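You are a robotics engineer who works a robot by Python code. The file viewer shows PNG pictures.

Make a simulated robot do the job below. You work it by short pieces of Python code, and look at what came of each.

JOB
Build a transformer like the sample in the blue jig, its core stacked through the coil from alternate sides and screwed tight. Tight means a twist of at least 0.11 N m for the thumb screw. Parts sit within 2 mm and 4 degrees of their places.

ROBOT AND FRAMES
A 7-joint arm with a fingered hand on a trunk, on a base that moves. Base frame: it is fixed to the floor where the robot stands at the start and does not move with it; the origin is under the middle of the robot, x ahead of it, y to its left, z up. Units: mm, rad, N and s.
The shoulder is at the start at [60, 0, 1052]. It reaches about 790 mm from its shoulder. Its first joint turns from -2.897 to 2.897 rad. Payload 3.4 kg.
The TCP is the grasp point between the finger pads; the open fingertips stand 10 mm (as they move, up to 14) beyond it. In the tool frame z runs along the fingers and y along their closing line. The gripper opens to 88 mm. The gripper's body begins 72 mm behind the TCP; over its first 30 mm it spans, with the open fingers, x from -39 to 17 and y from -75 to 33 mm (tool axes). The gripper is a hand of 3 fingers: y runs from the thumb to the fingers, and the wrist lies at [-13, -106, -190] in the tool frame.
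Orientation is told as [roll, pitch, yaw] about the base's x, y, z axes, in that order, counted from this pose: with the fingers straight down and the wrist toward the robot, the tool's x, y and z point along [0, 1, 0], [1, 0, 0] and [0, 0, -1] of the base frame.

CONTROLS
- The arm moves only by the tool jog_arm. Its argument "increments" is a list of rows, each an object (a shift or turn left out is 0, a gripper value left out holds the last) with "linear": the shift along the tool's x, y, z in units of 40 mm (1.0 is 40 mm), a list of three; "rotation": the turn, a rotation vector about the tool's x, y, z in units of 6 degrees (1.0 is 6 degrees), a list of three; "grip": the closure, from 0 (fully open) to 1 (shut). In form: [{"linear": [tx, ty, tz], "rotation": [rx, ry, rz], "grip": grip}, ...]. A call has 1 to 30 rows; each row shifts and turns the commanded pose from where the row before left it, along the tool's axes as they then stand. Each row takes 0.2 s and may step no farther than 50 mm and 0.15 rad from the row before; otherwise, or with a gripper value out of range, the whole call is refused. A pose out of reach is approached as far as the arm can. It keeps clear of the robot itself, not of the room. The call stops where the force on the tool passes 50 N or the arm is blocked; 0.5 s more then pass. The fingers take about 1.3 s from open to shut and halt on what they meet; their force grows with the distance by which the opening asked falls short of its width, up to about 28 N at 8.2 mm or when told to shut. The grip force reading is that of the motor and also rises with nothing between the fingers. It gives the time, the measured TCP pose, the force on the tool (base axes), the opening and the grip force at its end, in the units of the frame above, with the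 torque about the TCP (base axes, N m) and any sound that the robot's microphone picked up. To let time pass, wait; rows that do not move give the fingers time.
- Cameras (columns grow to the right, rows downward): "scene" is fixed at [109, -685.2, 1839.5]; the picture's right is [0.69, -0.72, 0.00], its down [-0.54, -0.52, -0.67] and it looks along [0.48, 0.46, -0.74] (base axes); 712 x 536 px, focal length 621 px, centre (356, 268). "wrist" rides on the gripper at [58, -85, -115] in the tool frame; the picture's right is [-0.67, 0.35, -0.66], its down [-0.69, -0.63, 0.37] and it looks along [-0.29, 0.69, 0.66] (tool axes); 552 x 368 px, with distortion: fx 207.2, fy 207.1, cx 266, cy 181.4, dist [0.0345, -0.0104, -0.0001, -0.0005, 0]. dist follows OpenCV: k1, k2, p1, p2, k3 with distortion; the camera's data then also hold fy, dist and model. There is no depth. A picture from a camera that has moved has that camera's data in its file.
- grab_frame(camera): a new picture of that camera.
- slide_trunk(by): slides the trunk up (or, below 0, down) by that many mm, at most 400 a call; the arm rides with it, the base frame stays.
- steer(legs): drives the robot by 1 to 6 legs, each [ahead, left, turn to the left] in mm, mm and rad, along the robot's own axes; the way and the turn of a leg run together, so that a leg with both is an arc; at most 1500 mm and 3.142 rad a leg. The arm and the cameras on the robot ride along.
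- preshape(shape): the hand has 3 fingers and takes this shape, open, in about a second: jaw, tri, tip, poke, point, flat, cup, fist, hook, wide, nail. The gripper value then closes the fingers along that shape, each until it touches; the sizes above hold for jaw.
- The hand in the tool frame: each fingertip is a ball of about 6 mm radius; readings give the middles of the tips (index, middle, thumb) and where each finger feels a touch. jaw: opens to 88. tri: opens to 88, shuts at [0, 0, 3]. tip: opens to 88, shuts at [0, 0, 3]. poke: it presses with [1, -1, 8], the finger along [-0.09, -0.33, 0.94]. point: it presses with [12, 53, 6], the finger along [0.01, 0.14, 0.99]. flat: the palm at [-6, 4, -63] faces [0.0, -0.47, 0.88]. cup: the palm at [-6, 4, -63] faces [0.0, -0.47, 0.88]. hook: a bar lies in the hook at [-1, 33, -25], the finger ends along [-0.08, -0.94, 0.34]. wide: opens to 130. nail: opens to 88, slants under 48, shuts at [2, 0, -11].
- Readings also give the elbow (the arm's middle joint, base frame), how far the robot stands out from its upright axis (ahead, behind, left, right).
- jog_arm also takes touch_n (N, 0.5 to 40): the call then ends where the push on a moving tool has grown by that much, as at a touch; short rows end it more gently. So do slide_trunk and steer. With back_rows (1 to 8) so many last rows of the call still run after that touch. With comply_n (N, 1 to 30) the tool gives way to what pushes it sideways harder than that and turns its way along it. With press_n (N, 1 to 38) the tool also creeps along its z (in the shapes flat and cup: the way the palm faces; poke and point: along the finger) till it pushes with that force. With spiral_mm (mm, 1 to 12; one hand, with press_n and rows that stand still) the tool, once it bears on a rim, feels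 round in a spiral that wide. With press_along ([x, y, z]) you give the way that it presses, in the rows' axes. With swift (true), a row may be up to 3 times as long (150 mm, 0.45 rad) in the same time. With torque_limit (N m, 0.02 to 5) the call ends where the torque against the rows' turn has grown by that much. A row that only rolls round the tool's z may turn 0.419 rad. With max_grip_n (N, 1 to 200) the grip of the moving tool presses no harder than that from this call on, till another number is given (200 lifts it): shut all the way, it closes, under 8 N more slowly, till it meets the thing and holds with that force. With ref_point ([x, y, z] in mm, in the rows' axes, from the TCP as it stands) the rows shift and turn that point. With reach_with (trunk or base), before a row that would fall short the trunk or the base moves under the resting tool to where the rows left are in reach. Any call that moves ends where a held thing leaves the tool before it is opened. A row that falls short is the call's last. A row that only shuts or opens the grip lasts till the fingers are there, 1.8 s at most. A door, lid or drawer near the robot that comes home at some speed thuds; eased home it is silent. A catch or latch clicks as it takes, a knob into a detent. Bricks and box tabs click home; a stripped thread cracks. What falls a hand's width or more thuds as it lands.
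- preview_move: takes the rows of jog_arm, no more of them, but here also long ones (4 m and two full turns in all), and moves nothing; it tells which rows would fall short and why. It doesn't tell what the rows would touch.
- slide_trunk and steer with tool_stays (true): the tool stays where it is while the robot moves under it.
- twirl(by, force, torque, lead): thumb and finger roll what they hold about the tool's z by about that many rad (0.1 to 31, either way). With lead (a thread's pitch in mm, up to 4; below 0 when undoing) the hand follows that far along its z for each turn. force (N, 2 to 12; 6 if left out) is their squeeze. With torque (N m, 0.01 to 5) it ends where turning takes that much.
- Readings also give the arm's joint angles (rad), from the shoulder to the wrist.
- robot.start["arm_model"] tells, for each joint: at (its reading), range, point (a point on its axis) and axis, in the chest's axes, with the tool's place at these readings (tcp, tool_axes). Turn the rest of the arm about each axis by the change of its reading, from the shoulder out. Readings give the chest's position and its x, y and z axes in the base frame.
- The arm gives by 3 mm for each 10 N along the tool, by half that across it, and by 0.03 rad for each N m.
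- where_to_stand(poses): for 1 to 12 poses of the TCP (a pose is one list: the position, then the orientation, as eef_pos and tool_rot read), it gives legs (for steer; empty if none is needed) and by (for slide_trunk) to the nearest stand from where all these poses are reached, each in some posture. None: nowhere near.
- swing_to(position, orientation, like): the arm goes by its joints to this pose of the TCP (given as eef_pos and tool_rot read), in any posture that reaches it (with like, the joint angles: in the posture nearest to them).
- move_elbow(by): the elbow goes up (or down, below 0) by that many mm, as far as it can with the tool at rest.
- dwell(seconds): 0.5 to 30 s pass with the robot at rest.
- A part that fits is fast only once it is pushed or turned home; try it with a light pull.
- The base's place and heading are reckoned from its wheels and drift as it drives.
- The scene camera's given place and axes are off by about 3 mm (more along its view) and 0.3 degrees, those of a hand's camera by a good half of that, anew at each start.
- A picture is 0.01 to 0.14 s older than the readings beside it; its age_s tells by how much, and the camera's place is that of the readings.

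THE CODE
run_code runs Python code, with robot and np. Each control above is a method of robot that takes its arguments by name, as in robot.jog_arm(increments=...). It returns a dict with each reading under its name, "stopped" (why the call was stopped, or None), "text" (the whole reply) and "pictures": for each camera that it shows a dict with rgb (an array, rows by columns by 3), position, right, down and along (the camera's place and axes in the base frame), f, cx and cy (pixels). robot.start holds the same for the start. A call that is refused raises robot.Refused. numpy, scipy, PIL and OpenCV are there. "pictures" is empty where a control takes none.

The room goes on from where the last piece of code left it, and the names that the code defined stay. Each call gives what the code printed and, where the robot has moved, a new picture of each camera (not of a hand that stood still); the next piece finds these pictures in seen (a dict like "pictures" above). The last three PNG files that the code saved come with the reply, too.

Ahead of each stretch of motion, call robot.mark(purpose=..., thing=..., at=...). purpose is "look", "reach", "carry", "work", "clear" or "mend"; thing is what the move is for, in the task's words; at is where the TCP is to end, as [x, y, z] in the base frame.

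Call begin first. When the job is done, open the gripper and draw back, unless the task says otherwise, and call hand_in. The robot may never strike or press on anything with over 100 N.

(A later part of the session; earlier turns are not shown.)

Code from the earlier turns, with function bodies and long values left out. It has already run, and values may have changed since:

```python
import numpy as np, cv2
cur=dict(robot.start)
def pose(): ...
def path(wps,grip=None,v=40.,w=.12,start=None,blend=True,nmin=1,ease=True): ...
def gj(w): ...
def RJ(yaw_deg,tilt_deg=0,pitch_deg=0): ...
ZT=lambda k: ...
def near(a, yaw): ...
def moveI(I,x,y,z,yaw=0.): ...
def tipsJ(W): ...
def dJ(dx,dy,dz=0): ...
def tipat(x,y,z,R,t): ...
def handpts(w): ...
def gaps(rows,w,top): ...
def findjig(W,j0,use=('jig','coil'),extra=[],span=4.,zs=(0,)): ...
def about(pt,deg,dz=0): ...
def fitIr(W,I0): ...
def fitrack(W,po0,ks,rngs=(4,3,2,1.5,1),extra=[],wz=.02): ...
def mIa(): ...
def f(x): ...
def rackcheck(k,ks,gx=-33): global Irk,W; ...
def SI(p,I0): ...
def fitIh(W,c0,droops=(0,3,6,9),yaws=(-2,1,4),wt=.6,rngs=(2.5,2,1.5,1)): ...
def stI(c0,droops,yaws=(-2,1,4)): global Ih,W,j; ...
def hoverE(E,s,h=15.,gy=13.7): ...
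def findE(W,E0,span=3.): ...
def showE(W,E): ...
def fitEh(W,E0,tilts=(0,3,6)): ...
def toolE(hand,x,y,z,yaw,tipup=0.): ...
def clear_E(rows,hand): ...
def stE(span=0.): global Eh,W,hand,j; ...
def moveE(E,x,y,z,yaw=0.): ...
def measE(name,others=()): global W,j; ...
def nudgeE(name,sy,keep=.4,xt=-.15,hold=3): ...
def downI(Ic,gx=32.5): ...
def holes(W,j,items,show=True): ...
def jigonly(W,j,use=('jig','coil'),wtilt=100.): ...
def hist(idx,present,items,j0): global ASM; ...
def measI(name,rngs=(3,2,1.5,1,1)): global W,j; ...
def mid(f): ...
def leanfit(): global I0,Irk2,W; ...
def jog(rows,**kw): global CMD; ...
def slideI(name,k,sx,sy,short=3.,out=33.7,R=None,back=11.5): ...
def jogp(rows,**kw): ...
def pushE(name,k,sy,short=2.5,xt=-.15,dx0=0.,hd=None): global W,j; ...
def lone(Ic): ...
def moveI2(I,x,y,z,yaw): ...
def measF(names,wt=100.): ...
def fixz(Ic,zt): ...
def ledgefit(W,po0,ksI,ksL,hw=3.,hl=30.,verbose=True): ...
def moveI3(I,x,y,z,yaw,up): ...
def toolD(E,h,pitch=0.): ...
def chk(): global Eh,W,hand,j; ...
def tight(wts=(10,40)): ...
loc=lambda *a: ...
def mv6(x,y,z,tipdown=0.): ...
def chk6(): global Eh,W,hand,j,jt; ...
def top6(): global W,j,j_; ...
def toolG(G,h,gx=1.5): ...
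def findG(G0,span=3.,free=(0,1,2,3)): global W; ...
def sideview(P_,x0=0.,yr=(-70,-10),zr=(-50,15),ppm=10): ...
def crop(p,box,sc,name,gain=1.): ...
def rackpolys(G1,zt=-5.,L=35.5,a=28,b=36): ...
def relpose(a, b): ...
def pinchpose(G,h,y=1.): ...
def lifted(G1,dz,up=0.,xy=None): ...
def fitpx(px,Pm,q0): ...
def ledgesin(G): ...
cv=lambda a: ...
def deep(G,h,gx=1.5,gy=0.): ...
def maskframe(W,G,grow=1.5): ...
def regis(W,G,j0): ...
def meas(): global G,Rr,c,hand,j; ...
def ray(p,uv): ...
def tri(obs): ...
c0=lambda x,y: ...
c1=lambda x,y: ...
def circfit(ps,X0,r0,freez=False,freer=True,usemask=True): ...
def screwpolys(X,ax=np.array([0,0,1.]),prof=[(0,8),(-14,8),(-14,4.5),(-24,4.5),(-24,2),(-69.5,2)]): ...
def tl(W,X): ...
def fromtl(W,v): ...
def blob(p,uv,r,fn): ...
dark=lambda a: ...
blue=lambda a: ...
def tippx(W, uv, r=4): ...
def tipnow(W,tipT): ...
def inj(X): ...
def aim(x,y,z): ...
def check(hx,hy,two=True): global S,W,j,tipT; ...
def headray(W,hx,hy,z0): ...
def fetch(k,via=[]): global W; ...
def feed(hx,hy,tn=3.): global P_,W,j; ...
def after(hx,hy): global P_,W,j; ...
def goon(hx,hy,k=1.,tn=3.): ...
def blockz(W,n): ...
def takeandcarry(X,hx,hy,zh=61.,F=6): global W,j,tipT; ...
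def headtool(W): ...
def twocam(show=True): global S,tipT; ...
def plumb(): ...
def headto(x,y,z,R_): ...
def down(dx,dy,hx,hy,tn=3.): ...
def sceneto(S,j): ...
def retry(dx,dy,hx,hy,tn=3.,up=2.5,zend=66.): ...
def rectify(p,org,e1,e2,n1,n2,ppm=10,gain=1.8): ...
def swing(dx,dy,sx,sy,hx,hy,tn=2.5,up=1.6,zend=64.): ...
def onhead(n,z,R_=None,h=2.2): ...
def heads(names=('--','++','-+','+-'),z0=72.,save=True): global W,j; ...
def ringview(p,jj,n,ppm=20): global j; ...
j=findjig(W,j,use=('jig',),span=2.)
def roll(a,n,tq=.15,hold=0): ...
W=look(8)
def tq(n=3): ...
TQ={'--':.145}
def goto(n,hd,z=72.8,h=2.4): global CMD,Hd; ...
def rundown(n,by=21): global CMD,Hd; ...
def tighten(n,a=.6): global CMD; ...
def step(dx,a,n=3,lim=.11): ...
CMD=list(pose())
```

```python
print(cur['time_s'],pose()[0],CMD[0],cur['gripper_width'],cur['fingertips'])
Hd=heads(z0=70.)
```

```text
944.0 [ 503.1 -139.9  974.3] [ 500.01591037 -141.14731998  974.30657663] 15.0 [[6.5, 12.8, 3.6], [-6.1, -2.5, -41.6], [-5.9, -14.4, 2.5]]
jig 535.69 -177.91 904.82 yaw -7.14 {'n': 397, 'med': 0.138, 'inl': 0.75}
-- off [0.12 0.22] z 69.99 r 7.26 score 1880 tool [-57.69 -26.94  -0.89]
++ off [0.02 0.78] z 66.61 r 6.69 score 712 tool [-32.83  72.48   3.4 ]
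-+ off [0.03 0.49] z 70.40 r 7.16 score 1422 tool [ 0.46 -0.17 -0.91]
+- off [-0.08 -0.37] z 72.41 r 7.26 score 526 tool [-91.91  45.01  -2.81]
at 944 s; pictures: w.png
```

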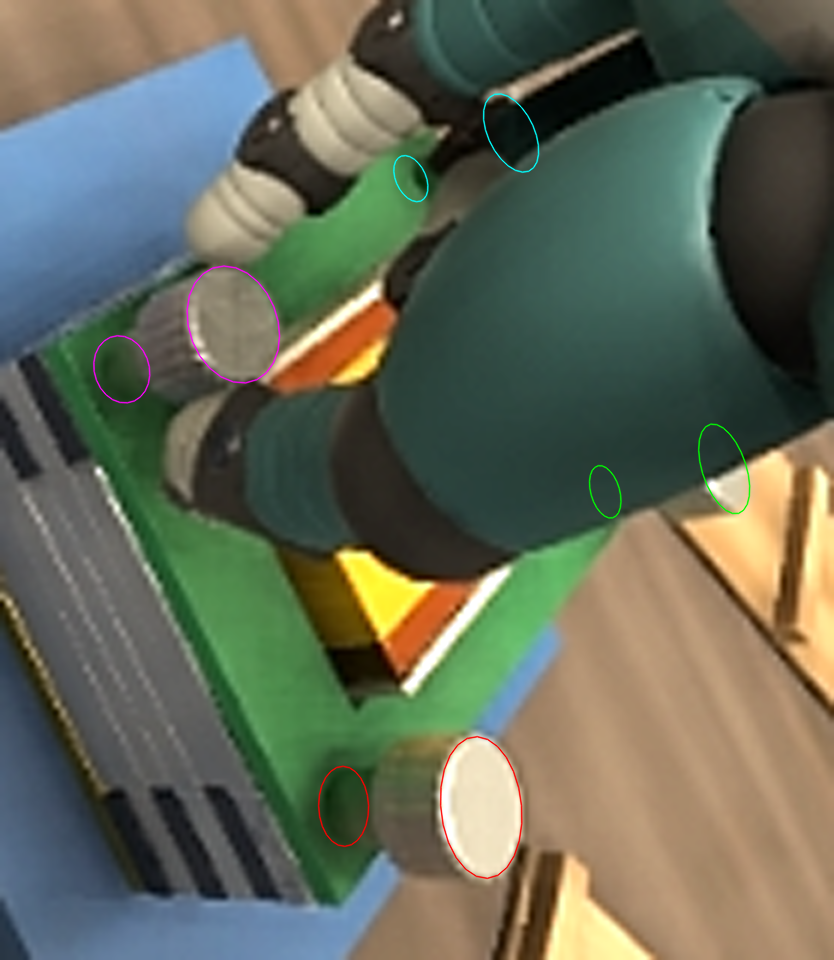

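```python
hT=tl(W,Hd['-+']);dv=hT-[-.1,-.6,-2.7];print(dv)
robot.mark(purpose='work',thing='thumb screw',at=[float(a) for a in CMD[0]+CMD[1]@dv])
jog([{'linear':[float(a) for a in dv/40],'grip':gj(20)},{},{'grip':1.0},{},{},{}],max_grip_n=200)
print(cur['fingertips'],cur.get('touch'),cur['finger_force'],cur['wrist_torque'])
print('F tool',(pose()[1].T@np.array(cur['ft_force'])).round(1))
```

```text
[0.56327129 0.43030247 1.78635088]
t 946.4 stop None p [501.5, -139.2, 972.0] rot [0.001, -0.009, 0.31] F [-1.2, 2.6, 0.5] T [0.01, -0.02, 0.02] w 8.9 ff 28.1
   meas-cmd [ 1.25  1.28 -0.52] [ 0.21 -0.47 -0.3 ] rows 6 q [-0.211, -0.138, 0.073, 1.868, 0.148, 0.768, -0.22]
[[0.3, 8.4, 3.5], [-7.2, -0.9, -48.8], [1.1, -10.8, 1.3]] [[-0.5, 6.2, 3.4], None, [0.1, -7.1, 1.8]] 28.1 [0.01, -0.02, 0.02]
F tool [ 2.8 -0.3 -0.5]
at 946 s; pictures: scene, wrist
```

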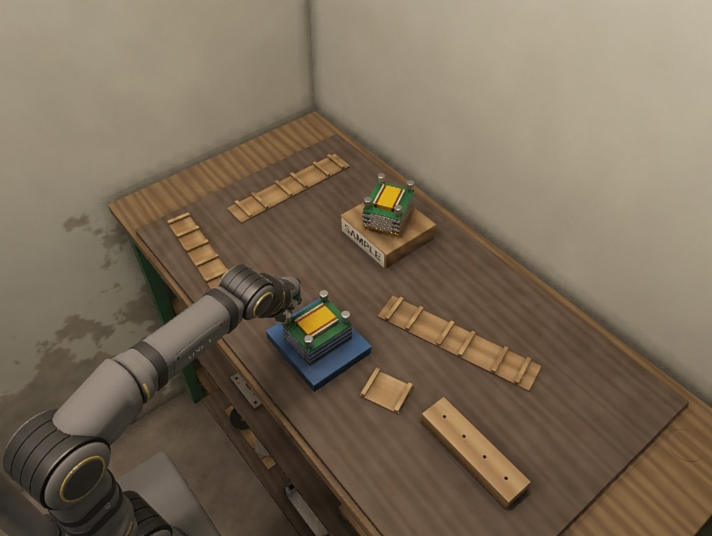

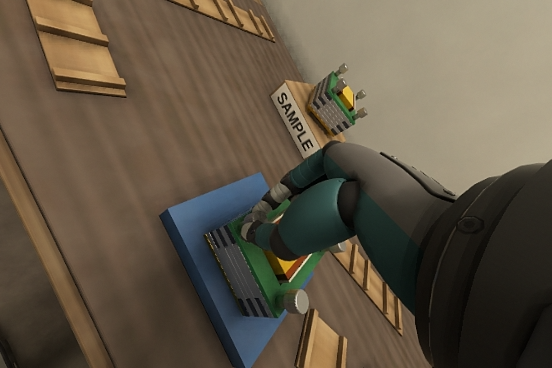

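```python
roll(.6,10,tq=.16,hold=2);t_=tq(2);print('F tool',(pose()[1].T@np.array(cur['mean force'])).round(1))
```

```text
t 949.0 stop None p [503.6, -138.3, 971.6] rot [0.005, -0.01, -0.283] F [-1.7, 3.3, -0.2] T [0.01, 0.0, 0.08] w 7.9 ff 28.0
   meas-cmd [ 3.35  2.18 -0.92] [ 0.11 -0.63  0.1 ] rows 12 q [-0.129, -0.11, 0.337, 1.834, -0.424, 0.904, 0.813]
   Tz [0.01, 0.0, 0.08] ff 28.0 [[0.3, 8.4, 3.5], [-7.2, -0.9, -48.8], [-2.2, -10.5, 1.9]] [[-0.1, 6.0, 3.4], None, [-1.8, -7.8, 1.0]] []
Tz [0.08, 0.06, 0.06] mean 0.067 F [-1.8, 1.52, -0.02] [[0.3, 8.4, 3.5], [-7.2, -0.9, -48.8], [0.7, -11.3, 1.0]] [[1.2, 6.6, 2.7], None, [-0.1, -8.0, 2.6]]
F tool [ 1.  -2.2  0. ]
at 950 s; pictures: scene, wrist
```

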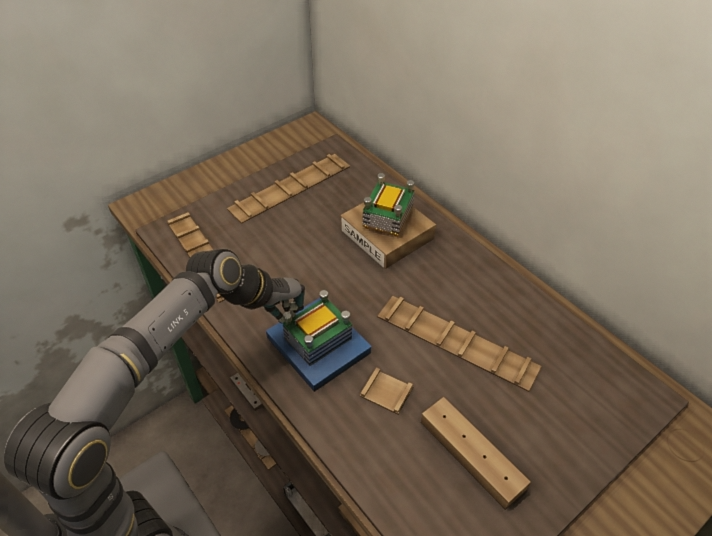

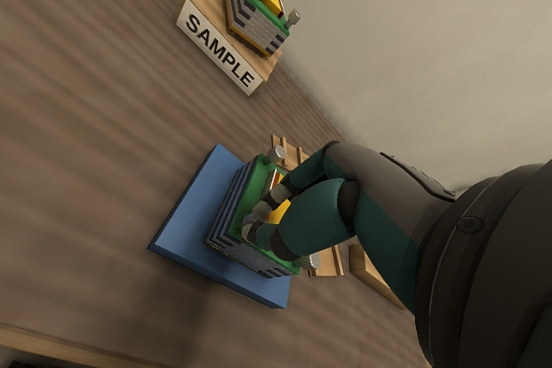

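```python
roll(.45,9,tq=.11,hold=2);t_=tq(2);print('F tool',(pose()[1].T@np.array(cur['mean force'])).round(1),[l for l in cur['text'].split('\n') if 'allow' in l])
```

```text
t 952.6 stop None p [504.0, -140.2, 970.9] rot [0.009, -0.008, -0.732] F [1.8, 2.0, 0.3] T [-0.01, -0.01, 0.14] w 7.7 ff 27.5
   meas-cmd [ 3.75  0.28 -1.62] [ 0.08 -0.69  0.16] rows 11 q [-0.162, 0.023, 0.429, 1.698, -0.651, 1.22, 1.368]
   Tz [-0.01, -0.01, 0.14] ff 27.5 [[0.3, 8.4, 3.5], [-7.2, -0.9, -48.8], [-1.1, -10.6, 1.8]] [[-0.4, 6.1, 3.6], None, [-1.0, -8.0, 1.9]] []
Tz [0.14, 0.14, 0.16] mean 0.147 F [-0.13, 1.81, -0.21] [[0.3, 8.4, 3.5], [-7.2, -0.9, -48.8], [-0.4, -11.0, 2.3]] [[-0.1, 5.5, 2.8], None, [0.3, -8.9, 1.7]]
F tool [ 1.3 -1.3  0.2] []
at 954 s; pictures: scene, wrist
```

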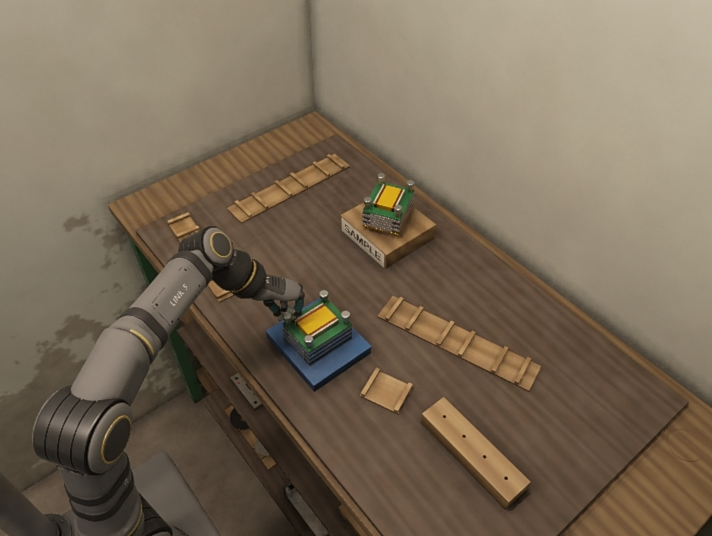

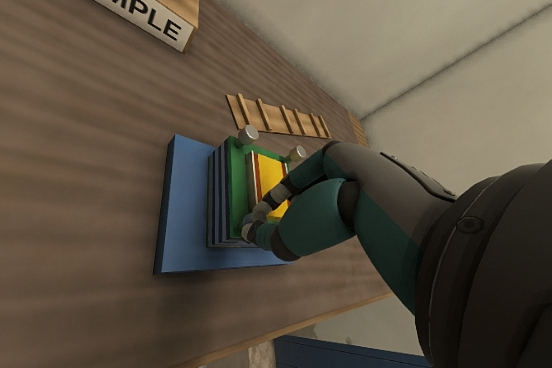

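```python
TQ['-+']=0.147
def goto(n,hd,z=72.8,h=2.4):
    global Hd,CMD
    R_=RJ(hd);t1=onhead(n,z,R_,h)
    robot.mark(purpose='clear',thing='thumb screw',at=[float(a) for a in CMD[0]+[0,0,25]])
    zc=j[2]+93
    rows=path([(np.r_[CMD[0][:2],zc+2],CMD[1],6),(np.r_[t1[0][:2],zc+2],R_,6),(t1[0]+[0,0,15],R_)],v=30,w=.14,start=tuple(CMD))
    tx=robot.preview_move(increments=rows+path([t1],start=(t1[0]+[0,0,15],R_))+[{'rotation':[0,0,1.]}]*11)['text'];assert 'every row' in tx,tx
    jog([{'grip':gj(21)}])
    rows[3]=dict(rows[3],grip=gj(27))
    robot.mark(purpose='reach',thing='thumb screw',at=[float(a) for a in t1[0]])
    jog(rows+[{}]*2)
    Hd=heads((n,),z0=z,save=False)
    t1=(np.r_[Hd[n][:2],j[2]+z]-R_@[.3,-.2,-h],R_)
    jog(path([t1],v=8,start=tuple(CMD))+[{}]*2);print([l for l in cur['text'].split('\n') if 'allow' in l])
    Hd=heads((n,),z0=z,save=True)
goto('+-',35)
```

```text
t 955.3 stop None p [503.1, -142.1, 970.1] rot [0.009, -0.005, -0.737] F [-0.1, 0.0, -1.0] T [-0.03, 0.01, 0.02] w 23.0 ff 0.1
   meas-cmd [ 2.85 -1.62 -2.42] [ 0.19 -0.56 -0.13] rows 1 q [-0.164, 0.024, 0.431, 1.696, -0.653, 1.225, 1.372]
t 958.2 stop None p [572.9, -214.7, 989.8] rot [0.001, -0.006, 0.484] F [-0.2, 0.7, 1.0] T [0.01, 0.01, -0.03] w 27.7 ff 0.0
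   meas-cmd [ 1.82  0.25 -0.42] [ 0.21 -0.28 -0.13] rows 14 q [0.106, 0.164, 0.148, 1.471, 0.384, 0.977, -0.707]
jig 536.66 -177.77 905.19 yaw -7.20 {'n': 637, 'med': 0.262, 'inl': 0.76}
+- off [-0.01 -0.09] z 73.24 r 7.27 score 1387 tool [-0.13  0.75 11.78]
t 959.5 stop None p [573.4, -214.6, 974.5] rot [0.001, -0.004, 0.485] F [-0.1, -0.5, -1.3] T [-0.01, 0.01, 0.03] w 27.7 ff 0.0
   meas-cmd [ 1.23  0.24 -1.09] [ 0.16 -0.18 -0.07] rows 6 q [0.108, 0.166, 0.15, 1.518, 0.394, 0.932, -0.728]
["joints allow a turn about the tool's z of: [2.269, -1.222]"]
jig 537.04 -178.07 905.96 yaw -7.11 {'n': 604, 'med': 0.267, 'inl': 0.72}
+- off [-0.01 -0.03] z 73.30 r 7.40 score 1195 tool [-0.05  0.13 -3.67]
at 960 s; pictures: scene, wrist, w.png
```

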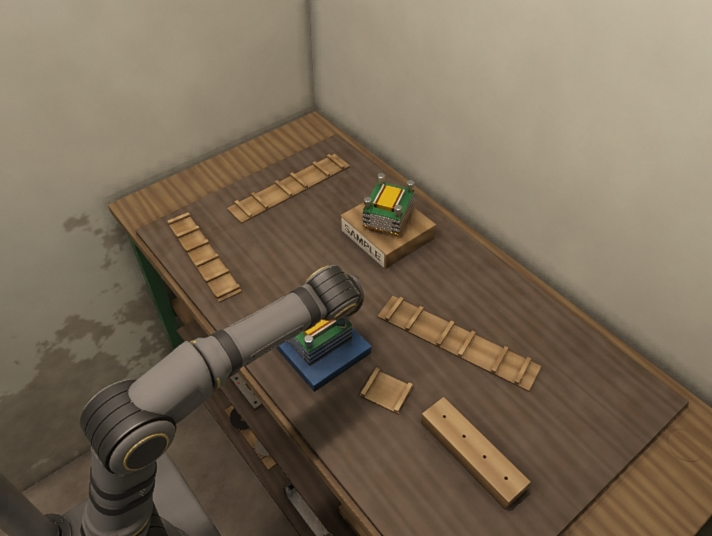

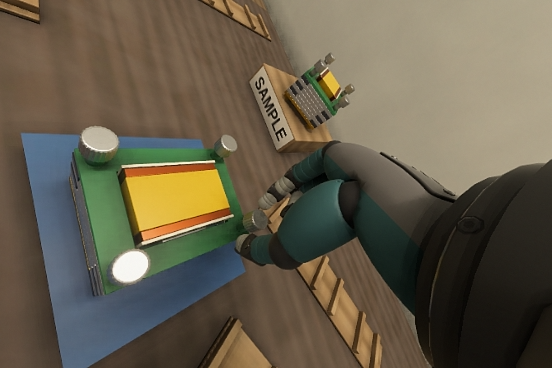

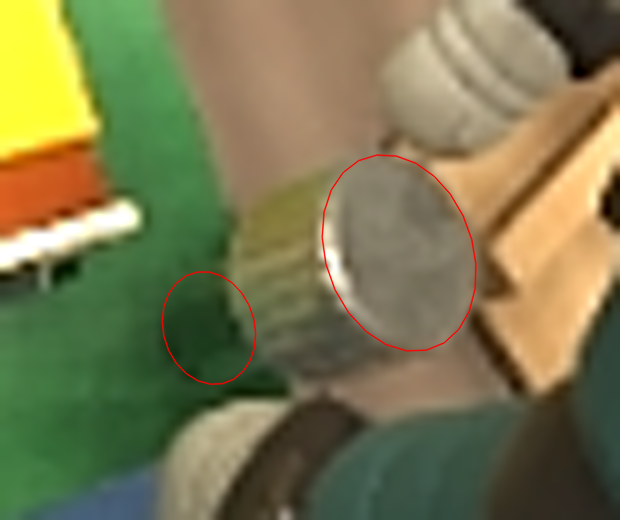

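```python
rundown('+-',18.5)
Hd=heads(z0=70.,save=False)
```

```text
t 1017.5 stop None p [573.7, -212.7, 971.7] rot [0.001, -0.004, 0.485] F [-0.4, 0.3, -0.6] T [-0.02, 0.03, -0.02] w 17.9 ff 0.1
chest position: [39.5, -228.4, 912.2]
chest axes: [[0.9921, -0.1256, 0.0001], [0.1256, 0.9921, -0.0003], [-0.0001, 0.0003, 1.0]]
fingers rolled: 18.5
strokes: 28
jig 536.74 -178.33 905.70 yaw -7.20 {'n': 604, 'med': 0.282, 'inl': 0.68}
+- off [-0.01 -0.03] z 69.94 r 7.25 score 1409 tool [-0.17 -0.33 -2.85]
jig 536.74 -178.33 905.71 yaw -7.20 {'n': 608, 'med': 0.297, 'inl': 0.69}
-- off [0.06 0.03] z 70.57 r 6.55 score 1640 tool [ 45.77 -65.55  -3.74]
++ off [ 0.12 -0.49] z 69.97 r 7.21 score 1920 tool [51.85 36.23 -2.6 ]
-+ off [ 0.85 -0.04] z 70.31 r 7.04 score 1800 tool [ 97.55 -28.49  -3.2 ]
+- off [-0.01 -0.01] z 69.94 r 7.24 score 1392 tool [-0.16 -0.32 -2.86]
at 1018 s; pictures: scene, wrist, w.png
```

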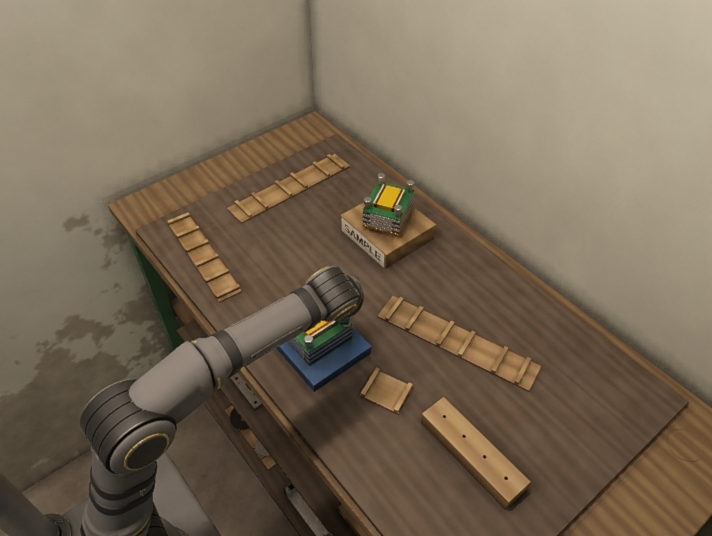

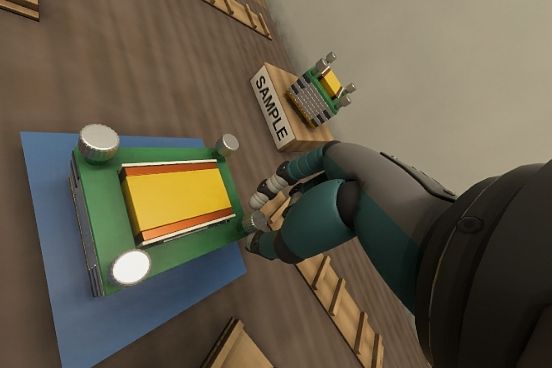

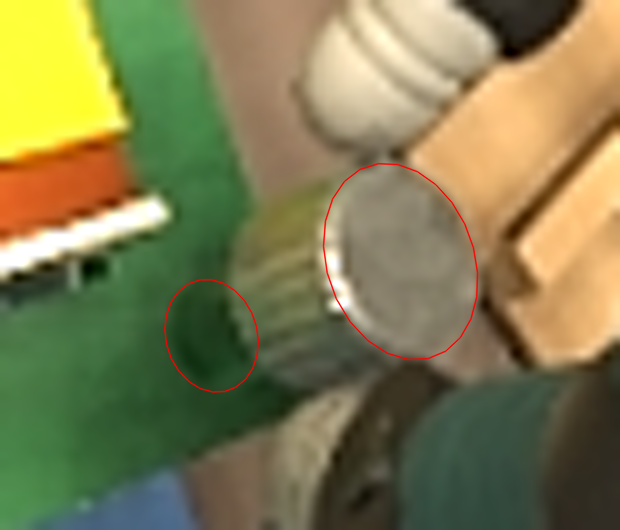

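```python
robot.mark(purpose='work',thing='thumb screw',at=[float(a) for a in CMD[0]])
jog([{'grip':1.0},{},{},{}],max_grip_n=200)
Ft=(pose()[1].T@np.array(cur['ft_force'])).round(1)
print(cur['fingertips'],cur.get('touch'),cur['finger_force'],cur['wrist_torque'],'F tool',Ft)
if abs(Ft[0])<5:
    roll(.55,10,tq=.16,hold=2);t_=tq(2);print('F tool',(pose()[1].T@np.array(cur['mean force'])).round(1))
```

```text
t 1019.5 stop None p [573.6, -212.9, 971.2] rot [0.0, -0.007, 0.485] F [-0.2, -0.6, -0.2] T [0.01, 0.0, -0.01] w 8.9 ff 28.0
   meas-cmd [ 1.43  1.94 -1.59] [ 0.19 -0.35 -0.07] rows 4 q [0.108, 0.166, 0.152, 1.529, 0.398, 0.922, -0.731]
[[1.1, 9.4, 4.0], [-7.3, -3.4, -48.2], [-0.2, -10.8, 1.3]] [[0.9, 6.3, 2.1], None, [0.1, -7.6, 2.2]] 28.0 [0.01, 0.0, -0.01] F tool [-0.4 -0.5  0.2]
t 1022.1 stop None p [574.3, -212.7, 971.2] rot [0.007, -0.005, -0.065] F [-2.6, 3.9, 0.9] T [0.0, 0.01, 0.07] w 7.4 ff 27.6
   meas-cmd [ 2.13  2.14 -1.59] [ 0.38 -0.31 -0.07] rows 12 q [-0.066, 0.086, 0.11, 1.625, -0.101, 0.784, 0.162]
   Tz [0.0, 0.01, 0.07] ff 27.6 [[2.4, 7.2, 2.3], [-7.0, -1.7, -49.1], [-4.8, -11.3, 2.4]] [[1.4, 5.9, 3.6], None, [-3.9, -7.7, 1.4]] []
Tz [0.07, 0.11, 0.07] mean 0.083 F [-1.92, 2.94, -0.3] [[1.7, 8.9, 3.1], [-7.0, -1.7, -49.1], [-1.1, -10.2, 1.3]] [[1.4, 5.6, 3.1], None, [-1.5, -8.7, 1.2]]
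F tool [ 2.8 -2.1  0.3]
at 1023 s; pictures: scene, wrist
```

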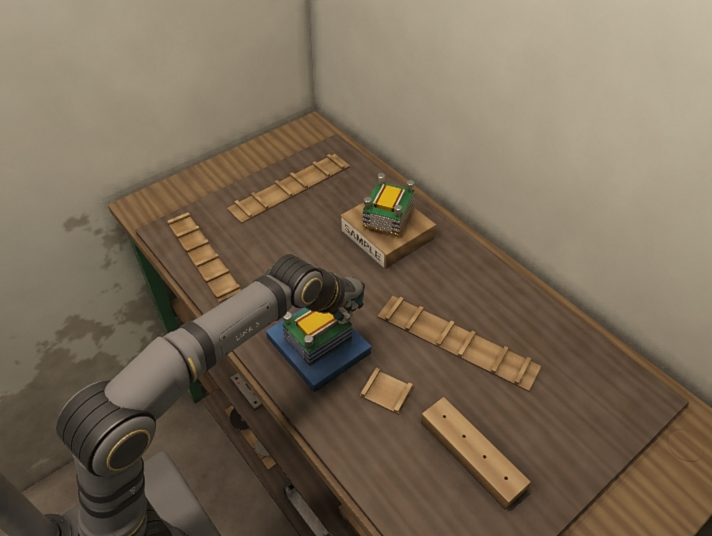

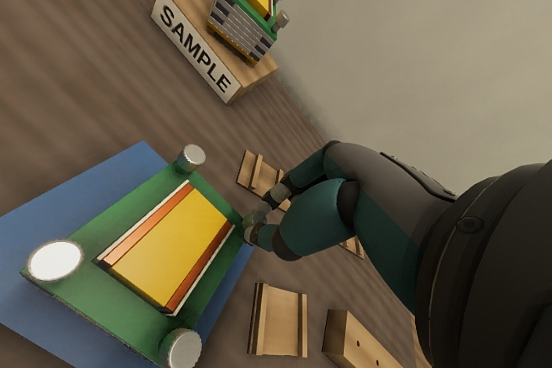

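```python
roll(.42,8,tq=.11,hold=2);t_=tq(3);print('F tool',(pose()[1].T@np.array(cur['mean force'])).round(1),[l for l in cur['text'].split('\n') if 'allow' in l])
```

```text
t 1026.0 stop None p [573.5, -214.9, 970.9] rot [0.006, -0.005, -0.479] F [0.4, -1.3, -0.4] T [0.0, 0.0, 0.16] w 7.4 ff 27.6
   meas-cmd [ 1.33 -0.06 -1.89] [ 0.17 -0.41  0.27] rows 10 q [-0.19, 0.126, 0.098, 1.576, -0.471, 0.944, 0.824]
   Tz [0.0, 0.0, 0.16] ff 27.6 [[1.7, 8.9, 3.1], [-7.0, -1.7, -49.1], [1.0, -11.6, 1.9]] [[0.3, 8.0, 2.5], None, [0.1, -7.9, 2.0]] []
Tz [0.16, 0.21, 0.18, 0.18] mean 0.182 F [-0.53, -0.98, 0.05] [[1.7, 8.9, 3.1], [-7.0, -1.7, -49.1], [1.0, -11.6, 1.9]] [[1.2, 7.0, 2.8], None, [-0.5, -8.0, 1.6]]
F tool [-1.1 -0.  -0.1] []
at 1028 s; pictures: scene, wrist
```

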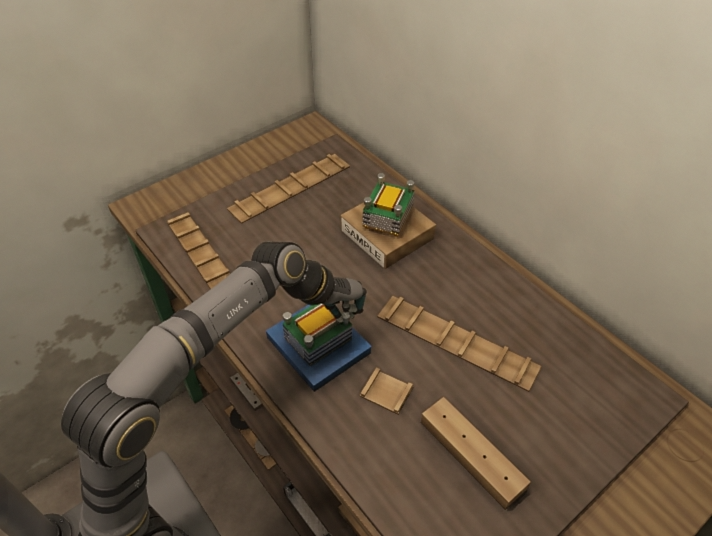

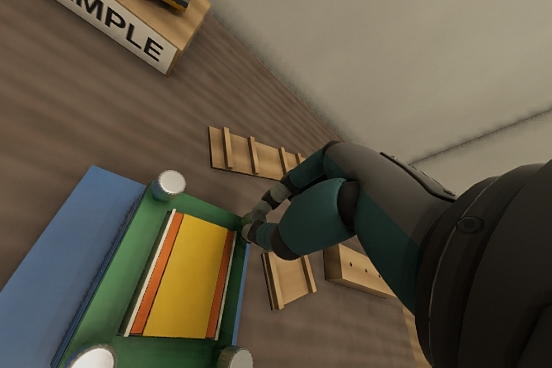

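```python
TQ['+-']=0.18
p1=CMD[0]+[0,0,35];p2=np.r_[CMD[0][:2]+[-5,-15],CMD[0][2]+75]
rows=path([(p1,CMD[1],8),(p2,CMD[1])],v=30,w=.12,start=tuple(CMD))
rows[-1]=dict(rows[-1],grip=0.0)
tx=robot.preview_move(increments=rows)['text'];print(tx,len(rows));assert 'every row' in tx
robot.mark(purpose='clear',thing='thumb screw',at=[float(a) for a in p2])
jog([{'grip':gj(21)}]+rows+[{}]*3)
Hd=heads(z0=69.8)
```

```text
every row is in reach
fingertips at the last pose, as now bent (base frame): [[578.0, -233.0, 1043.0], [564.0, -235.0, 1095.0], [560.0, -225.0, 1044.0]] 5
t 1030.7 stop None p [568.2, -230.0, 1044.9] rot [0.007, -0.003, -0.484] F [-0.3, 0.2, -0.4] T [-0.02, -0.02, 0.02] w 78.1 ff 0.1
   meas-cmd [ 1.03 -0.16 -2.89] [ 0.28 -0.34 -0.01] rows 9 q [-0.164, 0.126, 0.093, 1.337, -0.398, 1.15, 0.679]
jig 537.22 -178.83 906.54 yaw -6.99 {'n': 582, 'med': 0.299, 'inl': 0.6}
-- off [-0.1   0.01] z 70.84 r 7.17 score 1760 tool [-13.37 -76.96  70.08]
++ off [ 0.01 -0.17] z 71.13 r 6.86 score 1480 tool [ 74.47 -24.7   70.56]
-+ off [-0.19  0.19] z 67.58 r 6.70 score 1400 tool [ 46.33 -99.76  73.68]
+- off [-0.21 -0.18] z 70.44 r 7.18 score 1920 tool [14.47 -2.25 70.9 ]
at 1031 s; pictures: scene, wrist, w.png
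```

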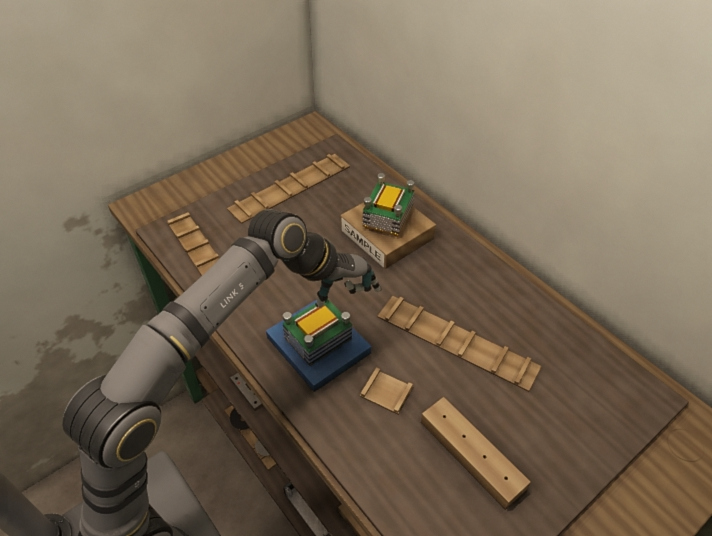

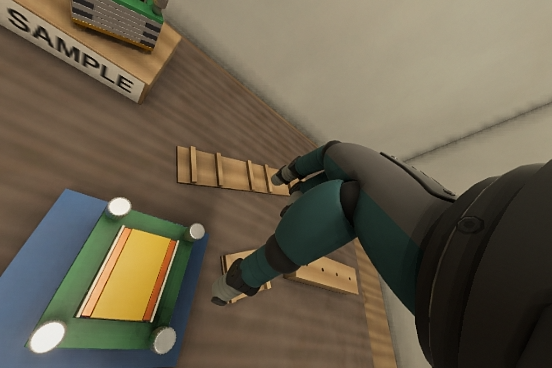

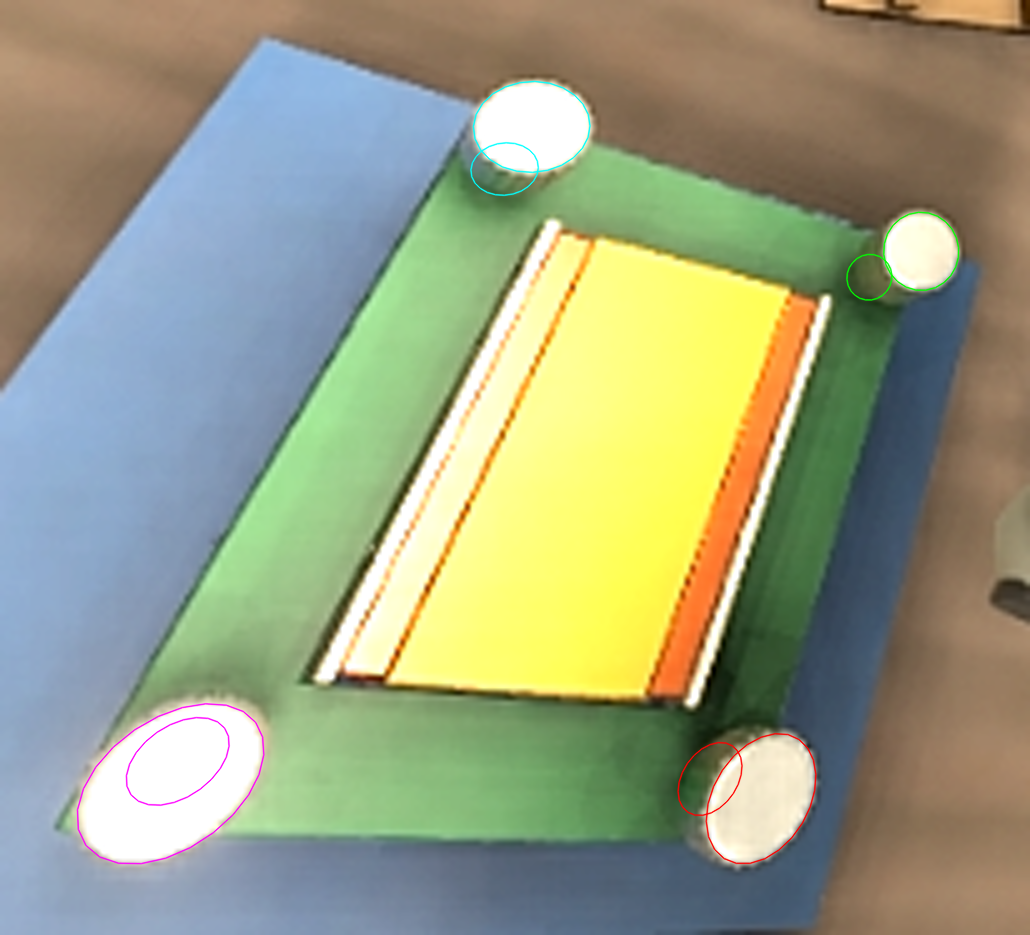

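```python
from PIL import Image
ims=[robot.grab_frame(camera='scene')['pictures']['scene']['rgb'].astype(float) for _ in range(6)]
A=np.clip(np.mean(ims,0)*1.3,0,255).astype(np.uint8)
a=Image.fromarray(A[280:395,258:378]).resize((720,690),Image.LANCZOS)
b=Image.fromarray(A[155:270,330:450]).resize((720,690),Image.LANCZOS)
o=Image.new('RGB',(1440,690));o.paste(a,(0,0));o.paste(b,(720,0));o.save('cmp.png')
print(TQ,cur['gripper_width'])
```

```text
{'--': 0.145, '++': 0.15, '-+': 0.147, '+-': 0.18} 78.1
at 1031 s; pictures: cmp.png
```

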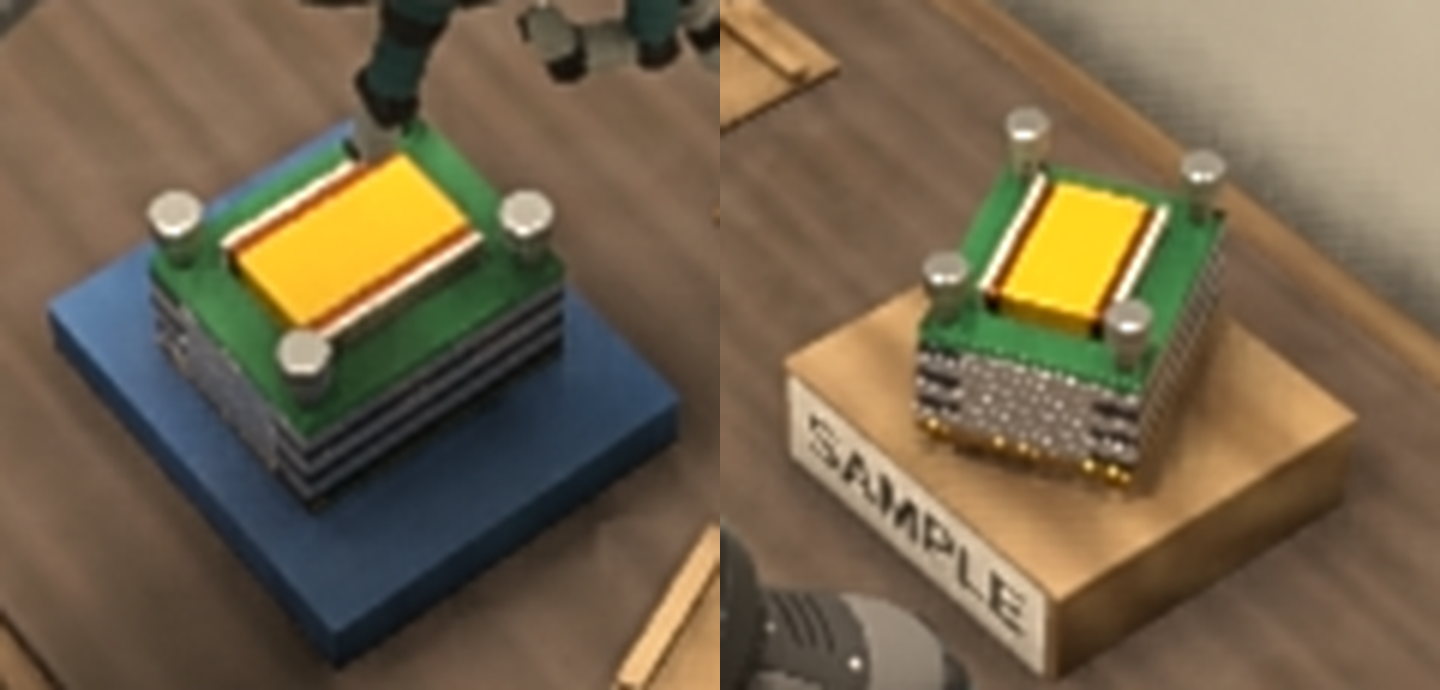

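```python
p2=CMD[0]+[-55,-45,65]
rows=path([(p2,CMD[1])],v=30,start=tuple(CMD))
tx=robot.preview_move(increments=rows)['text'];assert 'every row' in tx,tx
robot.mark(purpose='clear',thing='transformer',at=[float(a) for a in p2])
jog(rows)
```

```text
t 1032.5 stop None p [514.4, -274.2, 1111.7] rot [0.007, -0.005, -0.484] F [-0.8, 0.5, 0.0] T [0.04, 0.01, -0.04] w 82.8 ff 0.1
   meas-cmd [ 2.23  0.64 -1.09] [ 0.22 -0.44 -0.01] rows 5 q [-0.089, -0.021, 0.035, 1.283, -0.29, 1.295, 0.48]
at 1032 s; pictures: scene, wrist
```

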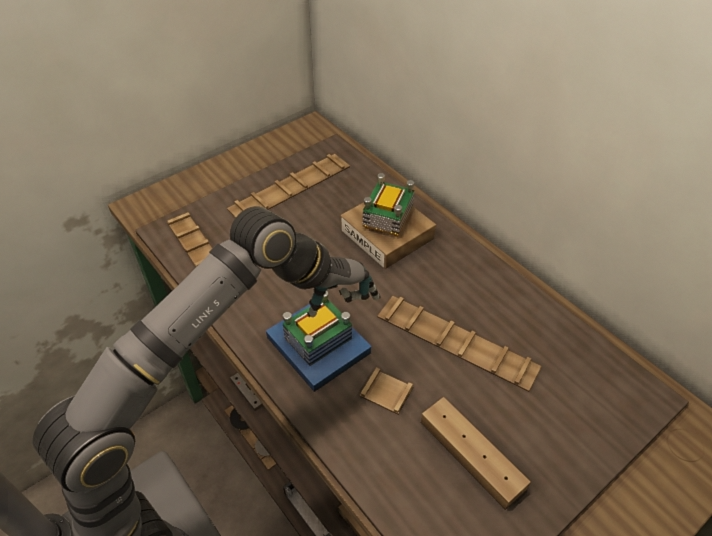

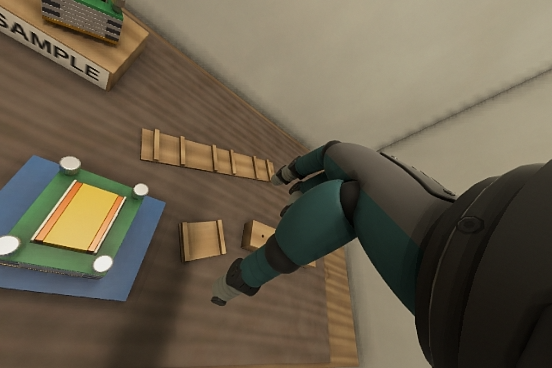

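Request:
hand_in()

```text
Handed in.
```

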